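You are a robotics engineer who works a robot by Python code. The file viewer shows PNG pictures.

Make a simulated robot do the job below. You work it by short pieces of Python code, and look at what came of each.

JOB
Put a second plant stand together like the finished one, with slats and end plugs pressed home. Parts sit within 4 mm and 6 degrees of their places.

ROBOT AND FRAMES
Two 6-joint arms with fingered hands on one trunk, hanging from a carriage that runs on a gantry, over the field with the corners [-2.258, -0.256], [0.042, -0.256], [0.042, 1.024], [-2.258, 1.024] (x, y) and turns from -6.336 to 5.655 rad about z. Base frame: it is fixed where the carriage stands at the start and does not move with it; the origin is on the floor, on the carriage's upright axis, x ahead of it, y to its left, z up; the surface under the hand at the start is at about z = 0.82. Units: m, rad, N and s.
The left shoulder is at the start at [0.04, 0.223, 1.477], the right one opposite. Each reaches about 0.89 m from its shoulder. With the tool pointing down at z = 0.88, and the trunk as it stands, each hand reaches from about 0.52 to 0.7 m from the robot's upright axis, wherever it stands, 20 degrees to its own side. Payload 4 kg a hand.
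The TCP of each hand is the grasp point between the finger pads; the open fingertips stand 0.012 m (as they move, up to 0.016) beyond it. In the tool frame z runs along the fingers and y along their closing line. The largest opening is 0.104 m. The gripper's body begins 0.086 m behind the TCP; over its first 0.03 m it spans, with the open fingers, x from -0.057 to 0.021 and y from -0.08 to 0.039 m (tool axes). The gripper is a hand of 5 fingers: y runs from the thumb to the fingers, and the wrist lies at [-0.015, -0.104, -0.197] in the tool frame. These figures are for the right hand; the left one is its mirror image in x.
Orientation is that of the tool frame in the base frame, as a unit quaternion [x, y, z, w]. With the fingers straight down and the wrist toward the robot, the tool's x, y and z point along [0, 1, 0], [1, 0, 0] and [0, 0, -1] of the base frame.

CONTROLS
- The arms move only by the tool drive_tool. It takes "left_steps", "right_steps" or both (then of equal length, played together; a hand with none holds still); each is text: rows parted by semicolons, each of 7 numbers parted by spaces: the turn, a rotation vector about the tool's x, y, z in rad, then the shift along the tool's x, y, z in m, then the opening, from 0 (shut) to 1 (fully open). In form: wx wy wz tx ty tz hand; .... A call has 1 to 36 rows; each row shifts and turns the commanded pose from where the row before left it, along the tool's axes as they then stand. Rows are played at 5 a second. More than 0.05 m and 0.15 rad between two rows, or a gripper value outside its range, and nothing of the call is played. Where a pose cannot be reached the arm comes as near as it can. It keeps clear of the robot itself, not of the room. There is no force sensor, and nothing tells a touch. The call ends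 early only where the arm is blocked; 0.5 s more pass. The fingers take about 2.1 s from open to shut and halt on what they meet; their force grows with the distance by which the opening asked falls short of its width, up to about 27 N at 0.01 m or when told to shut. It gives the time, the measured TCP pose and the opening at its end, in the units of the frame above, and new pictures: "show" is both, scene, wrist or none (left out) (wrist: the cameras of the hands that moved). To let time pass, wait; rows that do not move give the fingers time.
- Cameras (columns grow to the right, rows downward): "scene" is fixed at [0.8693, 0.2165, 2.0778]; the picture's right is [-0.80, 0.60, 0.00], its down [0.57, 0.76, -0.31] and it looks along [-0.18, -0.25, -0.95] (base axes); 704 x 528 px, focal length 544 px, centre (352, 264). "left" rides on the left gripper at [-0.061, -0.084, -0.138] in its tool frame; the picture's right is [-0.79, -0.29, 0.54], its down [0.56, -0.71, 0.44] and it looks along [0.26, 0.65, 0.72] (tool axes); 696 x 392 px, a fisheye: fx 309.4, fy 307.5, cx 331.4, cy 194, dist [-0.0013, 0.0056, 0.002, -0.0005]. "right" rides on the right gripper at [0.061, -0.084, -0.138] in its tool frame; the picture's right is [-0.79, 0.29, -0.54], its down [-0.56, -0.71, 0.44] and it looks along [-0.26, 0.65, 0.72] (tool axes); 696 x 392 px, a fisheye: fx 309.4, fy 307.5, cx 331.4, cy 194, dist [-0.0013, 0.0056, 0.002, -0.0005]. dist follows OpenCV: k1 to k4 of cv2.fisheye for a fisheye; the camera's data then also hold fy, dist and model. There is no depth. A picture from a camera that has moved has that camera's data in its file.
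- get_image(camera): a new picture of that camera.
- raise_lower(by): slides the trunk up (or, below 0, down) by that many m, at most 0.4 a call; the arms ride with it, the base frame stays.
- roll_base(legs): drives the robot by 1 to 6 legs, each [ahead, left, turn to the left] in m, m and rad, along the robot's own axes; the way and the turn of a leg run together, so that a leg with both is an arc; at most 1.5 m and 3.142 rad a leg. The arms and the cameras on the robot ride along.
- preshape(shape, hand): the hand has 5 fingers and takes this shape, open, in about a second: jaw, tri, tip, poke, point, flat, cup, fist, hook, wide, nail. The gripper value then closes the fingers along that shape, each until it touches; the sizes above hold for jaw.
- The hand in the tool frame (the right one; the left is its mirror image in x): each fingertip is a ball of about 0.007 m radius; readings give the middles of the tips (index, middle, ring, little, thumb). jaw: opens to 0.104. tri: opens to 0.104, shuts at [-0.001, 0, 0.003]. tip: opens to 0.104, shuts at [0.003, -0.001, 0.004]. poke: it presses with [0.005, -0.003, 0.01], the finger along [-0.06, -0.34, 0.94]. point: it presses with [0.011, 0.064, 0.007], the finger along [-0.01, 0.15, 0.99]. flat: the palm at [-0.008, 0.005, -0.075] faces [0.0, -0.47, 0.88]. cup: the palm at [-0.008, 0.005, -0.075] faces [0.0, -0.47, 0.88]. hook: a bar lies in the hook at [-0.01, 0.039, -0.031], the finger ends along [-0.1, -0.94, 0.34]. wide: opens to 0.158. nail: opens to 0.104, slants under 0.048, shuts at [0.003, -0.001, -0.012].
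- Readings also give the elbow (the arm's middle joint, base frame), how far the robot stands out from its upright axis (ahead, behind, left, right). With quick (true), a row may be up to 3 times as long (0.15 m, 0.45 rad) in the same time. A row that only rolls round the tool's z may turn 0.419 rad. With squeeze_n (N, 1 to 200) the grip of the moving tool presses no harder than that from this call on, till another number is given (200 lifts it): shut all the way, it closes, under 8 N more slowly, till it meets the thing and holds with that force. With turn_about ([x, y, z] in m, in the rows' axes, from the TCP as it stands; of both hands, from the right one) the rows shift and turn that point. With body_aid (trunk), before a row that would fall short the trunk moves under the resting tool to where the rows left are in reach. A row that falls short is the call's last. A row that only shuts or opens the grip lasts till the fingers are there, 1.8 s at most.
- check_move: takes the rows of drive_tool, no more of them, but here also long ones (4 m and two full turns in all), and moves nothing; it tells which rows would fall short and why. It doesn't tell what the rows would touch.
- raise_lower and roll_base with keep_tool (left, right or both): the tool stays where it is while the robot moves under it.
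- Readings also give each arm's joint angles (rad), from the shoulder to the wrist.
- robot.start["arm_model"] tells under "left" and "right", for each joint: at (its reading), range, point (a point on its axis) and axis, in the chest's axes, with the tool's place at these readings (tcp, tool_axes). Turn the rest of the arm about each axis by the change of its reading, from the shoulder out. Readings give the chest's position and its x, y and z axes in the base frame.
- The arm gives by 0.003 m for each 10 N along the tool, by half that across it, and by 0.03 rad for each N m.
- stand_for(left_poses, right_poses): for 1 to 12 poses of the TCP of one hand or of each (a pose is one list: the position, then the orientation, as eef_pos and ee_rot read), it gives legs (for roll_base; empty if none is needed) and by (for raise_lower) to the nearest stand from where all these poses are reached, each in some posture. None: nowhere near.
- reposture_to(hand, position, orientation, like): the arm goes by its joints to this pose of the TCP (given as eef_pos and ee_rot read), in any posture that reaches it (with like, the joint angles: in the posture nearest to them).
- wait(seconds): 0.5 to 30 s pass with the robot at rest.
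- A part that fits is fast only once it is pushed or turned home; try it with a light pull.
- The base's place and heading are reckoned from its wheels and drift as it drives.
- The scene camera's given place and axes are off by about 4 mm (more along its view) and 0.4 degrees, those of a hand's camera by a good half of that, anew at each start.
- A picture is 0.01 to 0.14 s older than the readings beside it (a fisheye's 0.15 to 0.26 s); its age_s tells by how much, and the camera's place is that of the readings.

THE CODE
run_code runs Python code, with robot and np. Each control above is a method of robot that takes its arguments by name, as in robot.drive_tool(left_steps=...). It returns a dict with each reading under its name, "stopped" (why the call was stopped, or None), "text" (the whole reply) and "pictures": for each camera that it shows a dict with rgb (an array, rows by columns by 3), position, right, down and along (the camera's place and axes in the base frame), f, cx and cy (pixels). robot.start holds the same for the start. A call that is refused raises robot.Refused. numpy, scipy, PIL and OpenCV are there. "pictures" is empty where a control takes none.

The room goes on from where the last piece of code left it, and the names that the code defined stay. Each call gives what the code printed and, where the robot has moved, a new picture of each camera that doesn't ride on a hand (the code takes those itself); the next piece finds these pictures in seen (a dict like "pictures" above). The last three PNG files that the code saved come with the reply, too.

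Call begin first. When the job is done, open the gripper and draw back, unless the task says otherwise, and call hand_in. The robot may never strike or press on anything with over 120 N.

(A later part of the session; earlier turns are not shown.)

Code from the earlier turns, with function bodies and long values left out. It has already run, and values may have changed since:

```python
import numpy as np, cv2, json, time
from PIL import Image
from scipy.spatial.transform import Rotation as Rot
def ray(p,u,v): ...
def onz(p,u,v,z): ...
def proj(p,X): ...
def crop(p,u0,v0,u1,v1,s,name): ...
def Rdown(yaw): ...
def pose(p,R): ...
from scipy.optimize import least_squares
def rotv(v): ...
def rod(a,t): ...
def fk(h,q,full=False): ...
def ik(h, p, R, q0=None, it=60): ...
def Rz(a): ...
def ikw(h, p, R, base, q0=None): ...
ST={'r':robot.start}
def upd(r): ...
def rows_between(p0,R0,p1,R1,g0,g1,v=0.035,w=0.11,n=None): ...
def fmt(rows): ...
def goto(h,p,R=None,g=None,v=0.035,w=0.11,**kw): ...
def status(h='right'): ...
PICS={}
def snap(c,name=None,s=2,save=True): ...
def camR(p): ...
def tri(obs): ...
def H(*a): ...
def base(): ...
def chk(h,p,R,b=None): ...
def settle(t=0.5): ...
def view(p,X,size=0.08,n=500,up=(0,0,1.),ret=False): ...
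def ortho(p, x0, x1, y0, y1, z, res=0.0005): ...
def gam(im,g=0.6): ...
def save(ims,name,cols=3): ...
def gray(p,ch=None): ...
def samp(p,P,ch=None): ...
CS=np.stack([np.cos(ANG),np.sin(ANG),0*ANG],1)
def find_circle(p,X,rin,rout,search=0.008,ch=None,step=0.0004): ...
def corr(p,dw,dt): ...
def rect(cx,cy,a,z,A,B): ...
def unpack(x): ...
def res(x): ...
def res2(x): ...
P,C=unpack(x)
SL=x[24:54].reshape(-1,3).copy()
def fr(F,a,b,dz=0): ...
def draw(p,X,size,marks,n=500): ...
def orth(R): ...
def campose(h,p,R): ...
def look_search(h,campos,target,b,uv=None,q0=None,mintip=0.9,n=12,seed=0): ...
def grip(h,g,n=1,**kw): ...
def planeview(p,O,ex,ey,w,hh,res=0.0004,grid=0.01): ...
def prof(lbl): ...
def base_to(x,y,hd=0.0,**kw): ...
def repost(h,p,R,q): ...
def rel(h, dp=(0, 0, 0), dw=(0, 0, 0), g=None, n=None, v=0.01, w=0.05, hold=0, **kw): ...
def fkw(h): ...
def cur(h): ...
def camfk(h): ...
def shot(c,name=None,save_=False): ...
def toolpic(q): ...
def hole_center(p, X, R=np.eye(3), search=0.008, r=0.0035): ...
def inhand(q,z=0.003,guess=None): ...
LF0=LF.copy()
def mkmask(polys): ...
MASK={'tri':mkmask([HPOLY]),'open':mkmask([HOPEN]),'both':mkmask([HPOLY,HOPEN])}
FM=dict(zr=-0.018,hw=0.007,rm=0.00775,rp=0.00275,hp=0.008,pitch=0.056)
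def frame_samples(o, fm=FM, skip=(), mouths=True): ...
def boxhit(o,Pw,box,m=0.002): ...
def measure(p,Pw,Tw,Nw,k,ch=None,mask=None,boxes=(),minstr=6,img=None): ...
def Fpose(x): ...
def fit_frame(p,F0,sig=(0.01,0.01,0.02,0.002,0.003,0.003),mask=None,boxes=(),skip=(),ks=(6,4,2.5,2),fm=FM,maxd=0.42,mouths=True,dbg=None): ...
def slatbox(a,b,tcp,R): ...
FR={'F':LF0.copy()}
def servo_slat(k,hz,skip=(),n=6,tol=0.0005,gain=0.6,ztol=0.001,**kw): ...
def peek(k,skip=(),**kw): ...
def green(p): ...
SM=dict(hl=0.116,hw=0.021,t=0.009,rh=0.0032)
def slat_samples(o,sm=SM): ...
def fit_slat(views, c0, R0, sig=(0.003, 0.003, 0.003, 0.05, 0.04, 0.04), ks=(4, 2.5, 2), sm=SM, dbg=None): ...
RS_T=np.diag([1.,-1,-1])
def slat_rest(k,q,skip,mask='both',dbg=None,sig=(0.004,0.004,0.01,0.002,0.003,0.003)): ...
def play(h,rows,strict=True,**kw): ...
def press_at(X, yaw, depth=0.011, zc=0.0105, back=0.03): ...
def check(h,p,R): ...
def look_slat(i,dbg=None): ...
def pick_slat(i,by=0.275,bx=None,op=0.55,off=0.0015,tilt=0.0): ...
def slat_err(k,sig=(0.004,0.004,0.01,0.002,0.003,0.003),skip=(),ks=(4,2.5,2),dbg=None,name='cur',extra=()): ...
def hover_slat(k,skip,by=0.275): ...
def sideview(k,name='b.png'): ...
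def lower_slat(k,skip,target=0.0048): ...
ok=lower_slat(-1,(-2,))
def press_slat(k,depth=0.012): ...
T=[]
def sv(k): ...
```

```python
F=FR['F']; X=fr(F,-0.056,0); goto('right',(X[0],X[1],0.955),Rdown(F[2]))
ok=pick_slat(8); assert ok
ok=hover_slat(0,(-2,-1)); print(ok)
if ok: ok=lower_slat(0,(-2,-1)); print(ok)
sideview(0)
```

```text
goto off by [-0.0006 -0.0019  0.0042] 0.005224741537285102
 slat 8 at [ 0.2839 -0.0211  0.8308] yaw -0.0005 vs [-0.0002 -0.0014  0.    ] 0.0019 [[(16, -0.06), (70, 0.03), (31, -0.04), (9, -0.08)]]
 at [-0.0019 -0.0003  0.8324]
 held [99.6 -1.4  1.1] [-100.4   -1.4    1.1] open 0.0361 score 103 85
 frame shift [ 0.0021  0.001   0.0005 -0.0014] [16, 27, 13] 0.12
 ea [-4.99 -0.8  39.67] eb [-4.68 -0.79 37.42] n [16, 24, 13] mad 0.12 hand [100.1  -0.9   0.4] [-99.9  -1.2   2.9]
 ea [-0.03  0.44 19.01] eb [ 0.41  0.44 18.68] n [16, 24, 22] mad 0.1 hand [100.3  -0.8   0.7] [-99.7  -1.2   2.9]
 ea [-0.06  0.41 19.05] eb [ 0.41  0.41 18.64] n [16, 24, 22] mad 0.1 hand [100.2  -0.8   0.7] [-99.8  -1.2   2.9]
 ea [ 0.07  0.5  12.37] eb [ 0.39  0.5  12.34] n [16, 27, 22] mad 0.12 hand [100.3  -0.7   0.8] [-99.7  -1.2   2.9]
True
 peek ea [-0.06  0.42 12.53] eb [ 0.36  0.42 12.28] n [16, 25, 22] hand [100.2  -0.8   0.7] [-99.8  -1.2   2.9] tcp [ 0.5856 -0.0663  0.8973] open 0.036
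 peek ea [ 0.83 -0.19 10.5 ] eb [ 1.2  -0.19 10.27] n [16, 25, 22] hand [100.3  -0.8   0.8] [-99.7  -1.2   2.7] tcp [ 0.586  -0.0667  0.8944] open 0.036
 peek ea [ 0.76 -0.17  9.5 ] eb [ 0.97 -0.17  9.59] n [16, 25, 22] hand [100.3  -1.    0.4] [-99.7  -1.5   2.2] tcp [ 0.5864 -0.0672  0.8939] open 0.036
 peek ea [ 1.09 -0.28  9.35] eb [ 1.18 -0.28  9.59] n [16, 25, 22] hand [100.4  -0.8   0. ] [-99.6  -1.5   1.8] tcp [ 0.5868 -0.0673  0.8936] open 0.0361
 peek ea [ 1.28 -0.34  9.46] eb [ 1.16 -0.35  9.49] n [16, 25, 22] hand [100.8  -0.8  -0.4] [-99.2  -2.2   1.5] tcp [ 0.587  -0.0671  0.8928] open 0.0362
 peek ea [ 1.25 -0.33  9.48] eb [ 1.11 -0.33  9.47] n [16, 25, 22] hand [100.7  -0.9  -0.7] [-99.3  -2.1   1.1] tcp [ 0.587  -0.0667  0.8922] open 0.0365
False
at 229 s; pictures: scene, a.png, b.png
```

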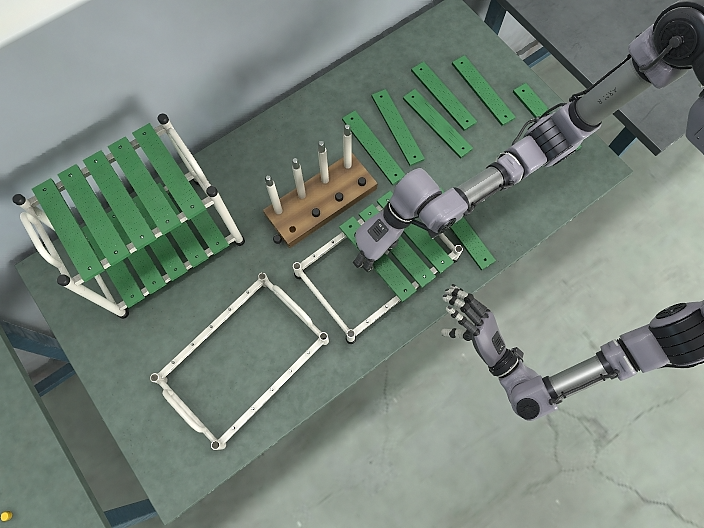

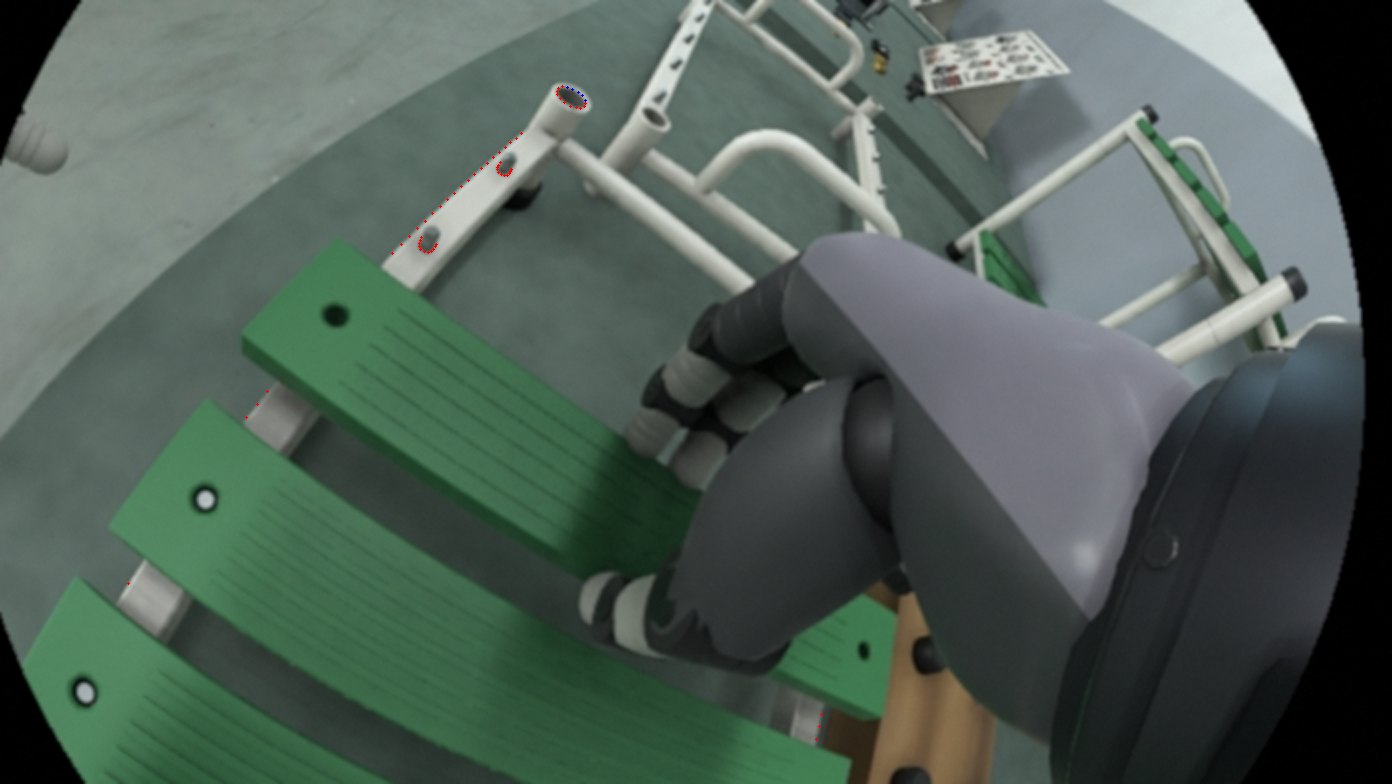

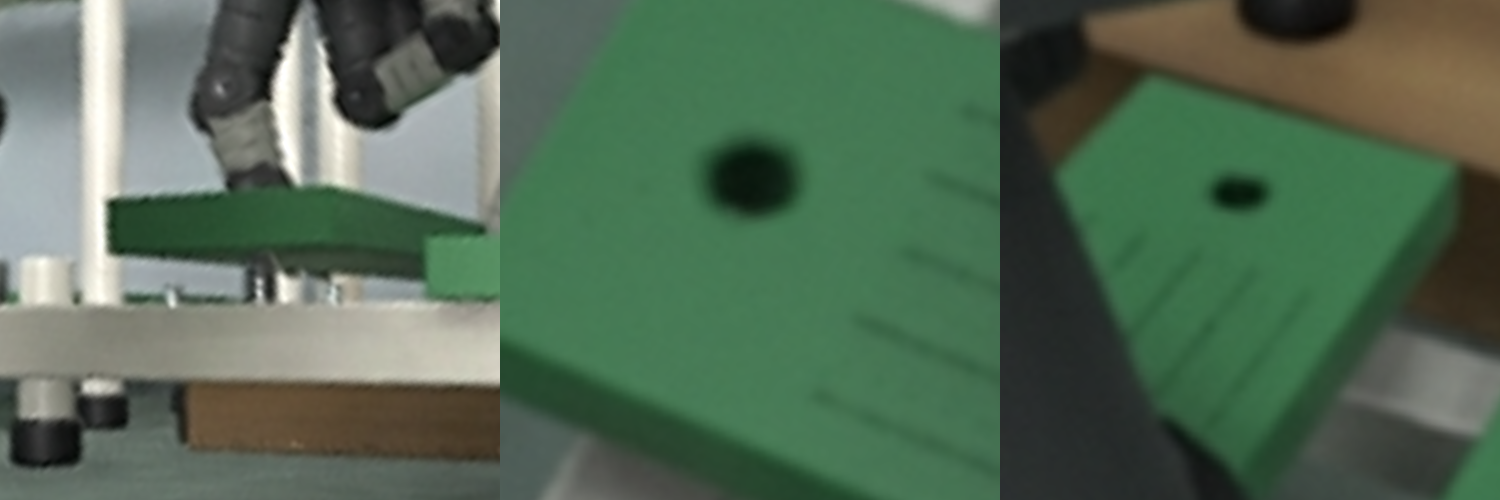

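```python
rel('right',(0,0,0.0125),v=0.004); settle(); peek(0,(-2,-1))
def insert_slat(k,skip,target=0.0048,n=14):
    zc=cur('right')[0][2]; stuck=0
    for i in range(n):
        ea,eb,ih=peek(k,skip); z=(ea[2]+eb[2])/2; ex=cur('right')[0][2]-zc
        if max(ea[2],eb[2])<0.0072 and z<target+0.0007: return True
        d=np.zeros(3); w=np.zeros(3); Rf=Rz(FR['F'][2])
        if max(ea[2],eb[2])>0.0082:
            e=(ea+eb)/2; dyaw=(ea[0]-eb[0])/0.2
            if min(ea[2],eb[2])<0.0078:   # one end is in: swing the other
                eo=ea if ea[2]>eb[2] else eb; e=np.array([eo[0]/2,e[1],0]); dyaw=(eo[0] if eo is ea else -eo[0])/0.2
            d[:2]=-(Rf@e)[:2]*0.6; w[2]=dyaw*0.5
            if ex>0.0012:
                stuck+=1
                if stuck>=4: d[0]+=0.0005*(-1)**stuck
            off=max(np.linalg.norm(ea[:2]),np.linalg.norm(eb[:2]))
            if ex>0.002: d[2]=ex-0.0012
            elif ex>0.001 or (off>0.0009 and min(ea[2],eb[2])<0.0112 and min(ea[2],eb[2])>0.0082): d[2]=0
            else: d[2]=-0.0015
            if abs(ea[2]-eb[2])>0.006: print('tilted'); return False
        else: d[2]=-min(0.0025,z-target)
        rel('right',d,w); zc+=d[2]; settle()
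    return False
ok=servo_slat(0,0.0115,skip=(-2,-1),n=8,tol=0.0007); print(ok)
ok=insert_slat(0,(-2,-1)); print(ok); sideview(0)
```

```text
peek ea [ 0.97  0.08 11.3 ] eb [-0.94  0.09 10.26] n [16, 24, 22] hand [100.6  -0.2  -0.4] [-99.4  -2.8   2.7] tcp [ 0.5853 -0.0677  0.8945] open 0.0362
 ea [ 0.95  0.06 11.34] eb [-0.96  0.07 10.26] n [16, 24, 22] mad 0.13 hand [100.6  -0.2  -0.4] [-99.4  -2.8   2.7]
 ea [-0.1   0.18 11.14] eb [-2.15  0.19 10.28] n [16, 26, 22] mad 0.13 hand [100.6  -0.1  -0.4] [-99.3  -2.9   2.6]
 ea [-0.39 -0.52 13.45] eb [-0.36 -0.52 11.58] n [16, 25, 22] mad 0.14 hand [100.5  -0.2  -0.6] [-99.5  -2.8   2.9]
 ea [-0.9  -0.2  10.11] eb [-1.03 -0.2  10.8 ] n [16, 24, 22] mad 0.13 hand [100.6  -0.1  -0.4] [-99.4  -2.8   2.8]
 ea [1.07 0.37 9.48] eb [ 0.56  0.41 13.44] n [16, 26, 22] mad 0.12 hand [100.6   0.    1.1] [-99.4  -3.    1.3]
 ea [ 0.   -0.09 11.72] eb [-0.41 -0.08 12.92] n [16, 25, 22] mad 0.14 hand [100.6  -0.    1. ] [-99.4  -3.    1.4]
True
 peek ea [ 0.05 -0.08 11.66] eb [-0.38 -0.08 12.94] n [16, 25, 22] hand [100.6  -0.    1. ] [-99.4  -3.    1.4] tcp [ 0.5855 -0.0671  0.8962] open 0.0365
 peek ea [ 0.9  -0.75  9.52] eb [ 0.41 -0.74 10.82] n [16, 25, 22] hand [100.6  -0.    1. ] [-99.4  -3.    1.3] tcp [ 0.5867 -0.0677  0.8944] open 0.0365
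 peek ea [0.33 0.82 9.65] eb [-0.33  0.83 11.18] n [16, 26, 22] hand [100.6   0.1   1.2] [-99.3  -3.1   1.2] tcp [ 0.5859 -0.0663  0.8942] open 0.0365
 peek ea [0.03 0.26 8.53] eb [1.35 0.27 9.66] n [16, 26, 22] hand [100.6  -0.    1. ] [-99.4  -3.1   1.1] tcp [ 0.5866 -0.0659  0.8928] open 0.0365
 peek ea [-0.37 -0.23  7.8 ] eb [ 0.78 -0.22  9.61] n [16, 25, 22] hand [100.7   0.1   1.3] [-99.3  -3.1   0.9] tcp [ 0.5854 -0.0669  0.8916] open 0.0365
 peek ea [-0.29  0.06  6.51] eb [-0.64  0.06  8.44] n [16, 24, 22] hand [100.6  -0.1   1.4] [-99.4  -3.1   0.8] tcp [ 0.5851 -0.0666  0.8907] open 0.0361
 peek ea [-0.37  0.41  2.44] eb [-0.61  0.51  8.7 ] n [16, 25, 22] hand [100.6  -0.4   3.4] [-99.3  -3.2  -1.3] tcp [ 0.5857 -0.0658  0.889 ] open 0.0361
tilted
False
at 242 s; pictures: scene, b.png
```

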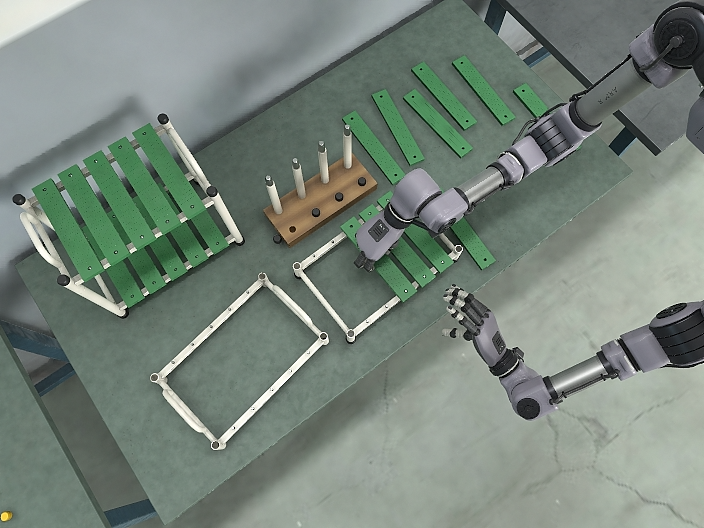

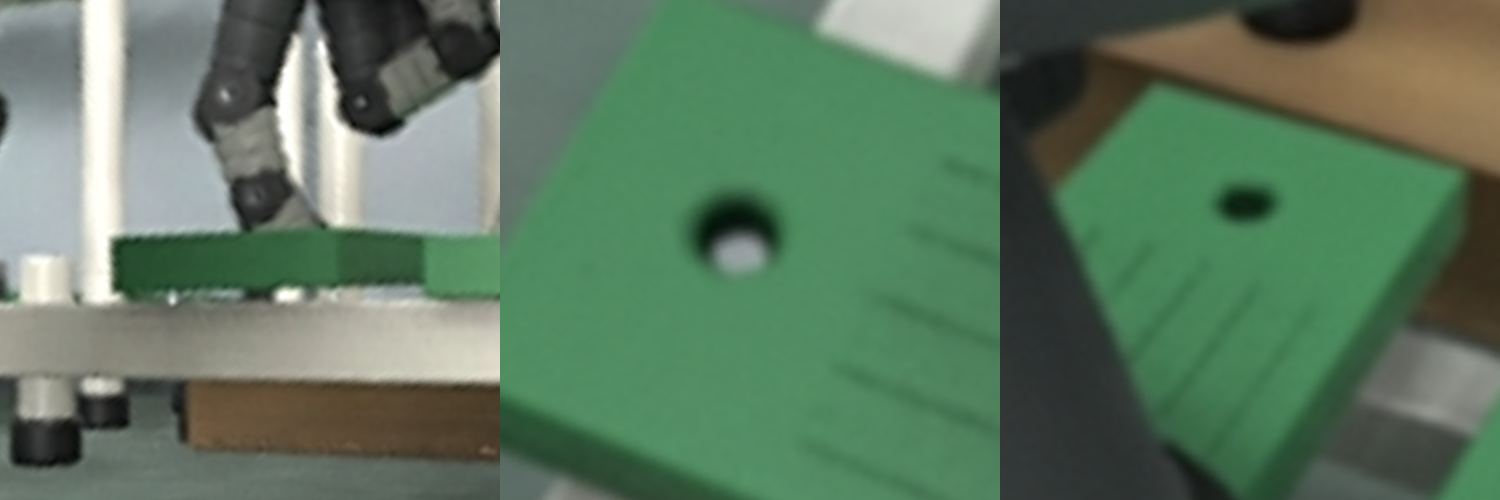

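```python
for i in range(5):
    ea,eb,ih=peek(0,(-2,-1))
    if eb[2]<0.0072: break
    rel('right',(-eb[0]*0.5,-eb[1]*0.8,0),(0.006,0,-eb[0]/0.2)); settle()
sideview(0)
```

```text
peek ea [-0.44  0.38  2.53] eb [-0.67  0.48  8.71] n [16, 25, 22] hand [100.6  -0.4   3.4] [-99.4  -3.2  -1.3] tcp [ 0.5857 -0.0658  0.889 ] open 0.0361
 peek ea [-0.3   0.07  2.69] eb [1.78 0.2  9.77] n [16, 26, 22] hand [100.6  -0.7   4.4] [-99.3  -3.   -2.2] tcp [ 0.5865 -0.0672  0.8899] open 0.0361
 peek ea [-0.07  0.09  5.35] eb [-0.82  0.1   7.53] n [16, 24, 22] hand [100.7  -0.5   2.8] [-99.3  -3.2  -0.6] tcp [ 0.5853 -0.067   0.8898] open 0.0361
 peek ea [-0.21 -0.21  5.1 ] eb [-0.88 -0.21  6.12] n [16, 24, 22] hand [100.7  -0.5   2.4] [-99.3  -3.2  -0.1] tcp [ 0.5854 -0.0668  0.889 ] open 0.0361
at 245 s; pictures: scene, b.png
```

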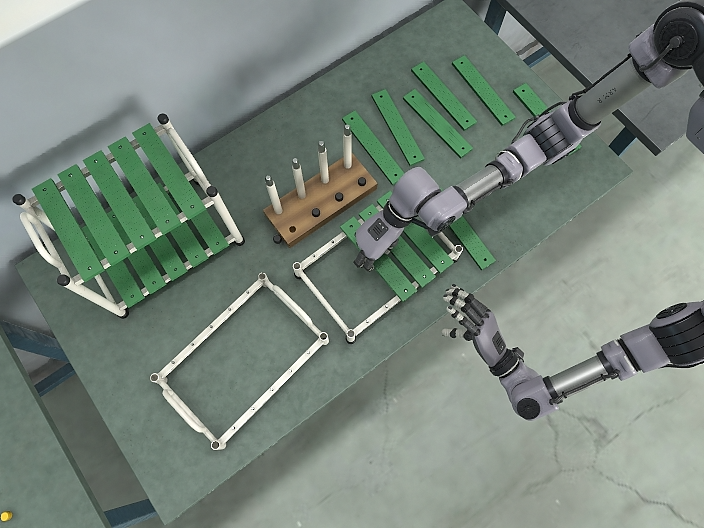

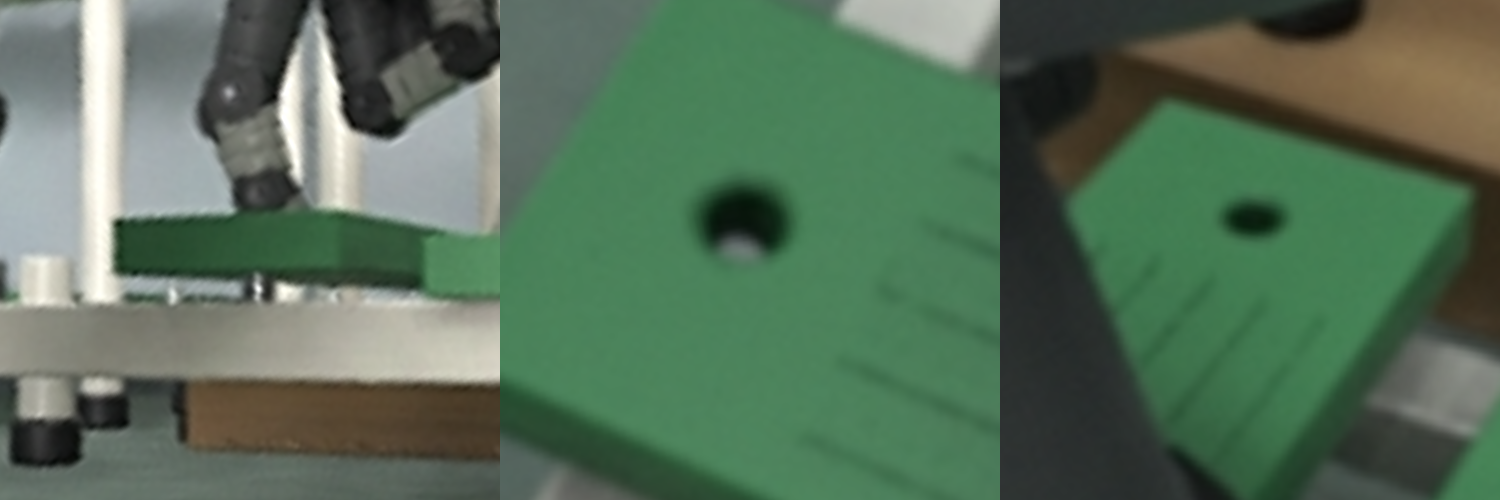

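```python
def pull_test(k,sq=3,lift=0.004):
    F=FR['F']; X=fr(F,k*0.056,0,-0.018+0.0102)
    goto('right',X+[0.0015,0,0.025],Rdown(F[2]),g=0.45); settle(); goto('right',X+[0.0015,0,0.0025],Rdown(F[2]),v=0.006); settle()
    grip('right',0.0,squeeze_n=sq); settle(1.0); z0=cur('right')[0][2]; sv(k)
    rel('right',(0,0,lift),n=2); settle(); sv(k); print(' pull: rose',round((cur('right')[0][2]-z0)*1000,1),'open',ST['r']['right_opening'],'z0',round((z0-X[2])*1000,1))
    rel('right',(0,0,-lift),n=2); grip('right',0.43); rel('right',(0,0,0.03),v=0.008); settle()
T=[]
rel('right',(0,0,-0.001)); grip('right',0.43); rel('right',(0,0,0.03),v=0.008); settle()
pull_test(0)
press_slat(0)
pull_test(0)
save(T,'b.png',2)
```

```text
goto off by [ 0.0012 -0.0006  0.0032] 0.0034162656986201517
 pull: rose 3.8 open 0.0304 z0 5.4
 pressed [array([ 2.6, -0.1, 11.4]), array([ 2. , -2.5,  9. ])]
goto off by [ 0.     -0.0027  0.0021] 0.004146605430339063
 pull: rose 3.3 open 0.0364 z0 3.5
at 282 s; pictures: scene, b.png
```

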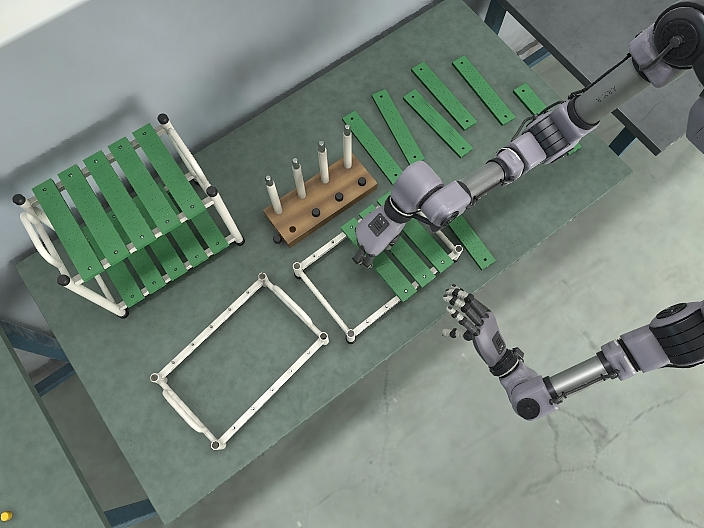

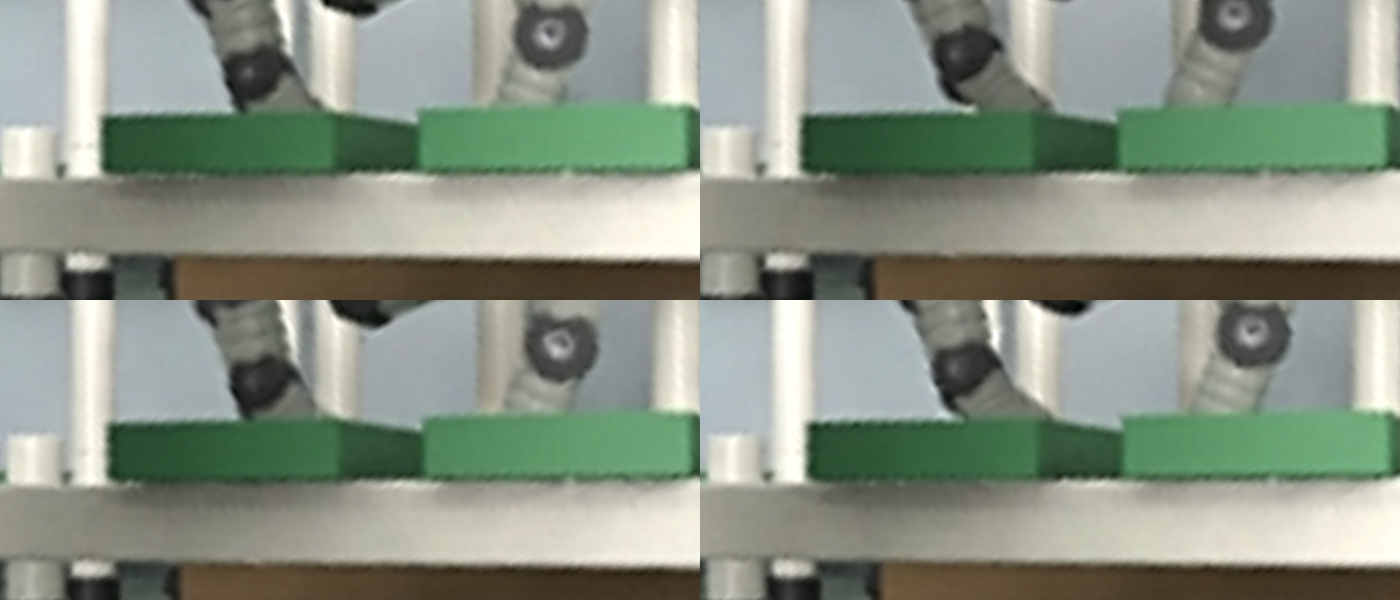

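```python
def fine(h,p,R=None,tol=0.0008,n=3):
    for i in range(n):
        p0,R0=cur(h); e=np.array(p)-p0; w=np.zeros(3) if R is None else Rot.from_matrix(R@R0.T).as_rotvec()
        if np.linalg.norm(e)<tol and np.linalg.norm(w)<0.008: break
        rel(h,e*0.85,w*0.8); settle()
def pick_slat(i,by=0.275,bx=None,op=0.55,off=0.0015,zsafe=0.95):
    s=SL[i]
    if cur('right')[0][2]<zsafe-0.005: rel('right',(0,0,zsafe-cur('right')[0][2]),v=0.03)
    base_to(s[0]-0.53 if bx is None else bx,by); settle()
    goto('right',(s[0],s[1],max(zsafe,cur('right')[0][2])),Rdown(s[2]),g=op); goto('right',(s[0],s[1],0.90),Rdown(s[2])); settle()
    c,yaw=look_slat(i)
    R=Rdown(yaw); P_=c+off*R[:,1]
    fine('right',(P_[0],P_[1],0.895),R)
    goto('right',(P_[0],P_[1],0.848),R,v=0.015); settle(); fine('right',(P_[0],P_[1],0.847),R)
    rel('right',(0,0,0.8335-cur('right')[0][2]),v=0.005); settle()
    dz=0.8328-cur('right')[0][2]
    if abs(dz)>0.0006: rel('right',(0,0,dz)); settle()
    print(' at',cur('right')[0]-[P_[0],P_[1],0])
    grip('right',0.0,squeeze_n=15); settle()
    rel('right',(0,0,0.02),v=0.007); rel('right',(0,0,zsafe-0.85),v=0.03); settle()
    q=shot('right','held'); a,b,inf=inhand(q,z=0.0025)
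    print(' held',np.round(a*1000,1),np.round(b*1000,1),'open',ST['r']['right_opening'],'score',round(inf[2]),round(inf[3]))
    return inf[2]>40 and inf[3]>40 and ST['r']['right_opening']>0.03
ok=pick_slat(9,op=0.5,off=-0.0015); assert ok
ok=hover_slat(1,(-2,-1,0)); print(ok); sideview(1)
```

```text
goto off by [-0.0042 -0.0014 -0.0008] 0.003767437913574495
 slat 9 at [ 0.3565 -0.0224  0.8317] yaw -0.071 vs [ 0.0008 -0.0012  0.0009] 0.0038 [[(16, -0.29), (63, 0.05), (14, -0.05), (2, -1.24)]]
 at [-0.0001 -0.0009  0.8333]
 held [100.1  -0.8   2.4] [-99.9  -1.8   2.4] open 0.0358 score 115 95
 frame shift [-0.0023 -0.0002  0.0007 -0.0005] [16, 17, 0] 0.11
 ea [ 3.49 -1.16 35.54] eb [ 1.98 -1.16 35.86] n [16, 17, 0] mad 0.12 hand [100.2  -0.6   2.4] [-99.8  -1.7   2.1]
 ea [-0.43  1.17 18.62] eb [-0.49  1.17 19.27] n [16, 13, 11] mad 0.06 hand [100.3  -0.4   2.8] [-99.7  -1.7   2.1]
 ea [-0.47  1.12 18.73] eb [-0.45  1.12 19.22] n [16, 13, 11] mad 0.06 hand [100.2  -0.5   2.7] [-99.7  -1.7   2.1]
 ea [-0.55  1.16 12.48] eb [-0.77  1.15 13.24] n [16, 14, 11] mad 0.09 hand [100.3  -0.3   2.9] [-99.7  -1.8   1.9]
 ea [-0.62  0.57 12.2 ] eb [-0.73  0.57 11.79] n [16, 14, 11] mad 0.09 hand [100.3  -0.4   2.8] [-99.7  -1.9   1.8]
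 ea [-0.38 -0.84 11.85] eb [-0.65 -0.84 11.74] n [16, 14, 11] mad 0.08 hand [100.4  -0.3   3. ] [-99.6  -1.9   1.8]
 ea [ 0.24  0.33 12.68] eb [ 0.29  0.33 12.13] n [16, 14, 11] mad 0.09 hand [100.3  -0.4   2.7] [-99.7  -1.8   1.8]
True
at 311 s; pictures: scene, a.png, b.png
```

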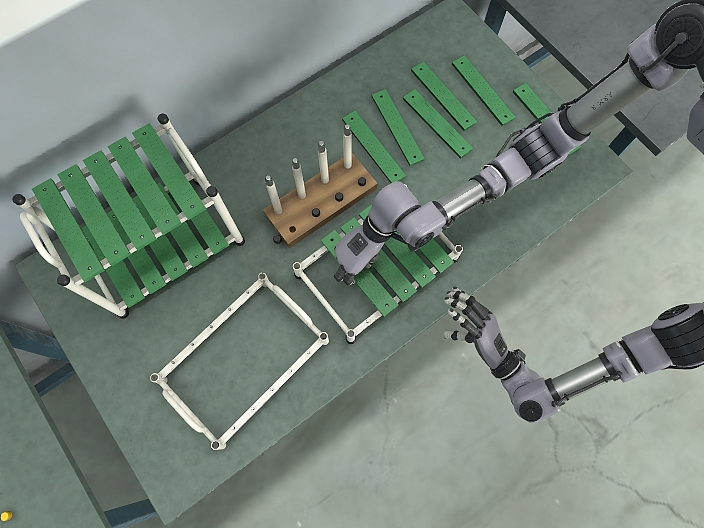

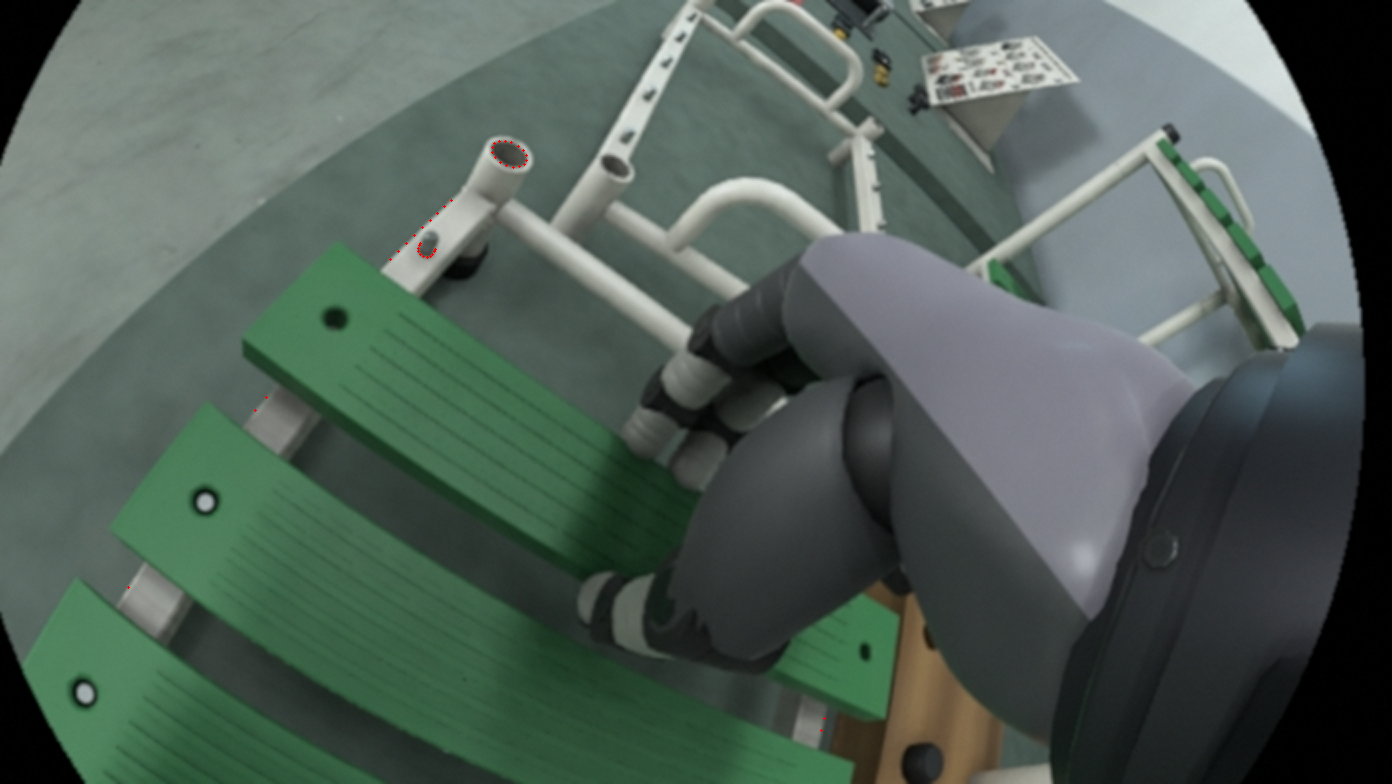

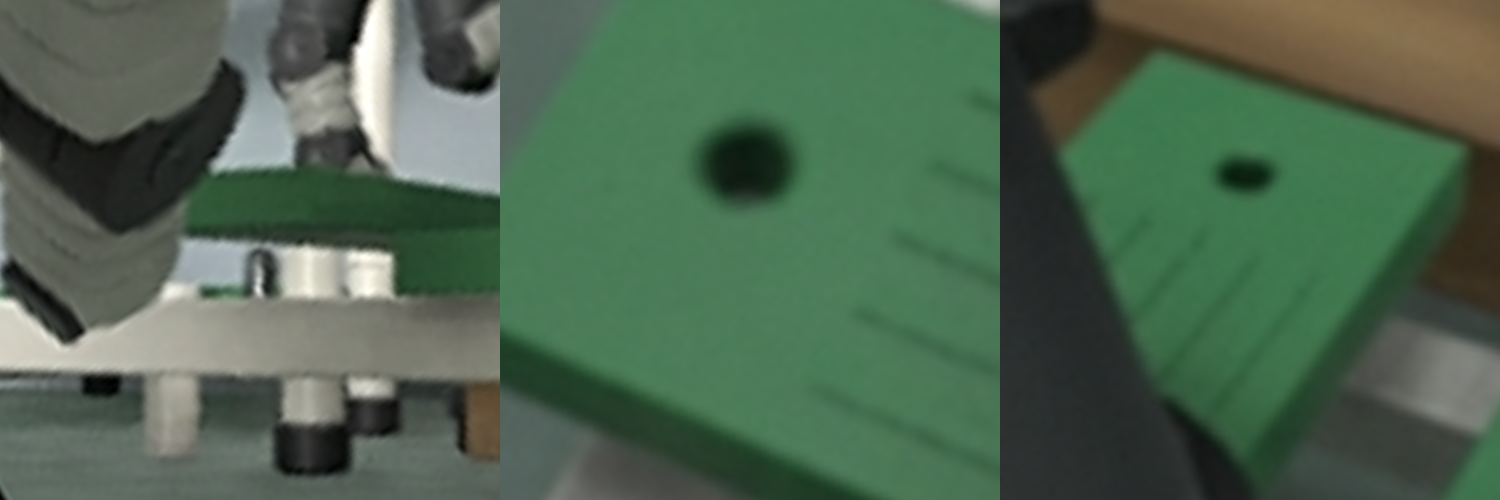

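```python
_fs0=frame_samples
FM['rc']=0.006; FM['zc']=-0.025
def frame_samples(o,fm=FM,skip=(),mouths=True):
    Pp,Tt,Nn,Kk=[list(a) for a in _fs0(o,fm,skip,mouths)]
    def add(p,t,n,k): Pp.append(p);Tt.append(t);Nn.append(n);Kk.append(k)
    for j in skip:
        for b in (-.1,.1):
            c=np.array([j*fm['pitch'],b,fm['zr']+0.0105]); d=o-c
            if d[2]/np.linalg.norm(d)>0.6:
                for e in CS[::2]: add(c+0.0034*e,np.array([-e[1],e[0],0]),e,3)
    for a in (-.16,.16):
        for b in np.arange(-0.084,0.0841,0.007):
            if fm.get('handles') and abs(b)<0.07: continue
            c=np.array([a,b,fm['zc']]); d=o-c; d[1]=0; L=np.linalg.norm(d); d/=L; e=np.array([d[2],0,-d[0]])
            for s in (-1,1):
                n=s*e*np.sqrt(1-(fm['rc']/L)**2)+d*fm['rc']/L; add(c+fm['rc']*n,np.array([0,1.,0]),-n,4)
    return np.array(Pp),np.array(Tt),np.array(Nn),np.array(Kk)
def fit_frame(p,F0,sig=(0.01,0.01,0.02,0.002,0.003,0.003),mask=None,boxes=(),skip=(),ks=(6,4,2.5,2),fm=FM,maxd=0.42,mouths=True,dbg=None):
    F0=np.r_[F0,0,0][:6]; x=F0.copy()
    for k in ks:
        c,R=Fpose(x); Pp,Tt,Nn,Kk=frame_samples((p['position']-c)@R,fm,skip,mouths); Pw=Pp@R.T+c
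        m,n,ok,st=measure(p,Pw,Tt@R.T,Nn@R.T,k,mask=mask,boxes=boxes)
        if (Kk==3).any():
            m3,n3,ok3,st3=measure(p,Pw[Kk==3],(Tt@R.T)[Kk==3],(Nn@R.T)[Kk==3],min(k,3),ch=1,mask=mask,boxes=[b for b in boxes if b[2][:2]!=(0.021,0.116)])
            m[Kk==3]=m3; ok[Kk==3]=ok3
        ok&=np.linalg.norm(Pw-p['position'],axis=1)<maxd
        w=1/np.array([0.4,0.6,0.4,0.8,0.9])[Kk][ok]
        def f(x):
            c,R=Fpose(x); r=((proj(p,Pp[ok]@R.T+c)-m[ok])*n[ok]).sum(1)*w
            sc=max(1.0,k/2); return np.r_[np.sign(r)*sc*np.sqrt(np.log1p((r/sc)**2)),(x-F0)/np.array(sig)]
        s=least_squares(f,x,x_scale=0.001); x=s.x
    c,R=Fpose(x); r=((proj(p,Pp@R.T+c)-m)*n).sum(1)
    info=dict(n=[int((ok&(Kk==j)).sum()) for j in range(5)],med=[round(float(np.median(r[ok&(Kk==j)])),2) if (ok&(Kk==j)).any() else None for j in range(5)],mad=round(float(np.median(np.abs(r[ok]))),2),sd=np.sqrt(np.diag(np.linalg.inv(s.jac.T@s.jac))))
    if dbg:
        im=cv2.resize(p['rgb'],None,fx=2,fy=2,interpolation=cv2.INTER_CUBIC)
        for u,o_,rr in zip(proj(p,Pp@R.T+c),ok,r):
            if o_: cv2.circle(im,(int(u[0]*2),int(u[1]*2)),1,(255,0,0) if abs(rr)<0.6 else (0,0,255),-1)
        Image.fromarray(im).save(dbg)
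    return x,info
for n in ('v2','v4','v7'):
    x,info=fit_frame(C[n],LF0,mask=MASK['open']); print(n,x-np.r_[LF0,0,0],info['med'])
ea,eb,x,info,ih,q=slat_err(1,skip=(-2,-1,0),dbg='a.png'); print(ea,eb,info)
```

```text
v2 [ 0.0002 -0.0005  0.0013  0.0004  0.0014  0.0017] [0.26, -0.09, -0.07, None, 0.05]
v4 [-0.0002 -0.0007 -0.0006  0.0011  0.004  -0.0007] [0.04, -0.26, 0.16, None, -0.0]
v7 [ 0.0002 -0.      0.      0.0006 -0.0022  0.0023] [0.07, -0.26, 0.19, None, 0.04]
[0.0012 0.0006 0.0119] [0.0013 0.0006 0.012 ] {'n': [16, 14, 11, 32, 21], 'med': [0.12, -0.05, 0.28, -0.35, -0.49], 'mad': 0.29, 'sd': array([0.0002, 0.0001, 0.0009, 0.0003, 0.0018, 0.0021])}
at 311 s; pictures: a.png
```

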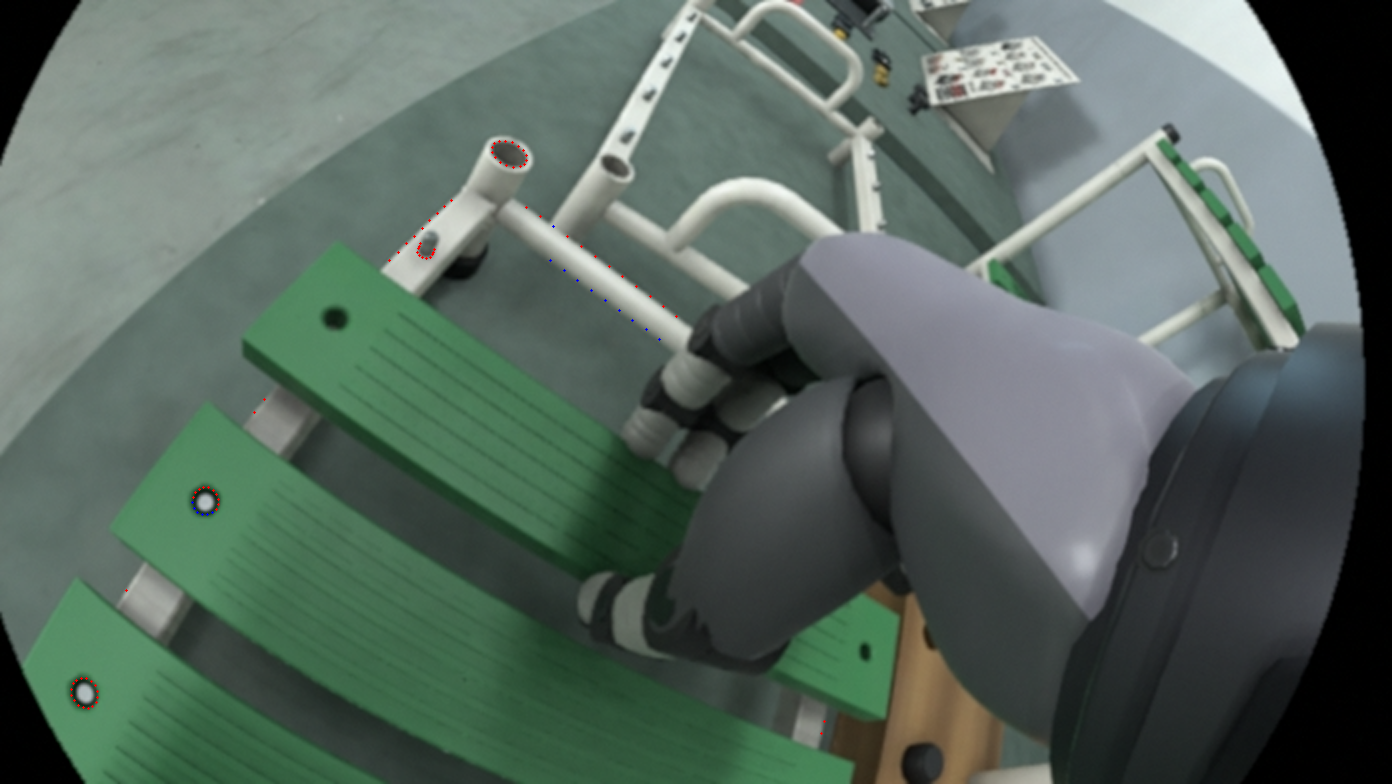

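```python
def frame_samples(o,fm=FM,skip=(),mouths=True):
    Pp,Tt,Nn,Kk=[list(a) for a in _fs0(o,fm,skip,mouths)]
    def add(p,t,n,k): Pp.append(p);Tt.append(t);Nn.append(n);Kk.append(k)
    for j in skip:
        for b in (-.1,.1):
            c=np.array([j*fm['pitch'],b,fm['zr']+0.0093]); d=o-c
            if d[2]/np.linalg.norm(d)>0.85:
                for e in CS[::2]: add(c+0.0019*e,np.array([-e[1],e[0],0]),-e,3)
    for a in (-.16,.16):
        for b in np.arange(-0.084,0.0841,0.007):
            if fm.get('handles') and abs(b)<0.07: continue
            c=np.array([a,b,fm['zc']]); d=o-c; d[1]=0; L=np.linalg.norm(d); d/=L; e=np.array([d[2],0,-d[0]])
            for s in (-1,1):
                n=s*e*np.sqrt(1-(fm['rc']/L)**2)+d*fm['rc']/L
                if n[2]>0.1: add(c+fm['rc']*n,np.array([0,1.,0]),-n,4)
    return np.array(Pp),np.array(Tt),np.array(Nn),np.array(Kk)
ea,eb,x,info,ih,q=slat_err(1,skip=(-2,-1,0),dbg='a.png'); print(ea,eb,info,x)
ok=servo_slat(1,0.0115,skip=(-2,-1,0),n=6,tol=0.0007); print(ok)
ok=insert_slat(1,(-2,-1,0)); print(ok); sideview(1)
```

```text
[0.0014 0.0006 0.0118] [0.0016 0.0006 0.012 ] {'n': [16, 14, 11, 32, 12], 'med': [0.19, -0.08, 0.3, 0.31, -0.24], 'mad': 0.22, 'sd': array([0.0002, 0.0001, 0.001 , 0.0003, 0.0019, 0.0021])} [ 0.5812 -0.0667  0.0332  0.8899  0.0015  0.0026]
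 ea [ 1.35  0.58 11.8 ] eb [ 1.55  0.58 11.97] n [16, 14, 11, 32, 12] mad 0.22 hand [100.3  -0.4   2.7] [-99.7  -1.8   1.8]
 ea [ 0.16  0.04 10.64] eb [ 0.22  0.04 10.93] n [16, 14, 11, 32, 12] mad 0.22 hand [100.3  -0.3   2.9] [-99.7  -1.8   1.8]
True
 peek ea [ 0.16  0.04 10.64] eb [ 0.19  0.03 10.93] n [16, 14, 11, 32, 12] hand [100.3  -0.3   2.9] [-99.7  -1.9   1.8] tcp [ 0.6386 -0.0653  0.8949] open 0.0358
 peek ea [ 0.03 -0.08  9.  ] eb [ 0.05 -0.08  9.34] n [16, 15, 11, 32, 12] hand [100.3  -0.3   2.9] [-99.7  -1.8   1.8] tcp [ 0.6392 -0.0656  0.8943] open 0.0358
 peek ea [0.23 0.03 7.03] eb [-0.23  0.04  8.51] n [16, 15, 11, 32, 12] hand [100.5  -0.1   3.5] [-99.5  -2.    1.4] tcp [ 0.6389 -0.0659  0.893 ] open 0.0358
 peek ea [1.15 0.74 8.09] eb [-0.37  0.75  6.92] n [16, 13, 11, 32, 12] hand [100.6   0.5   2.3] [-99.4  -2.7   2.6] tcp [ 0.6388 -0.0641  0.8919] open 0.0357
 peek ea [0.64 0.6  7.7 ] eb [-0.11  0.64  3.57] n [16, 14, 11, 32, 12] hand [100.4   0.2   0.7] [-99.5  -2.3   4. ] tcp [ 0.6388 -0.0654  0.8902] open 0.0355
 peek ea [0.7  0.69 7.39] eb [-0.1   0.72  3.63] n [16, 14, 11, 32, 12] hand [100.5   0.3   1. ] [-99.4  -2.3   3.9] tcp [ 0.6388 -0.0654  0.8902] open 0.0355
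 peek ea [0.54 0.6  6.08] eb [-0.34  0.63  2.42] n [16, 13, 11, 32, 12] hand [100.5   0.2   0.9] [-99.5  -2.4   3.9] tcp [ 0.6384 -0.0656  0.8888] open 0.0355
True
at 318 s; pictures: scene, a.png, b.png
```

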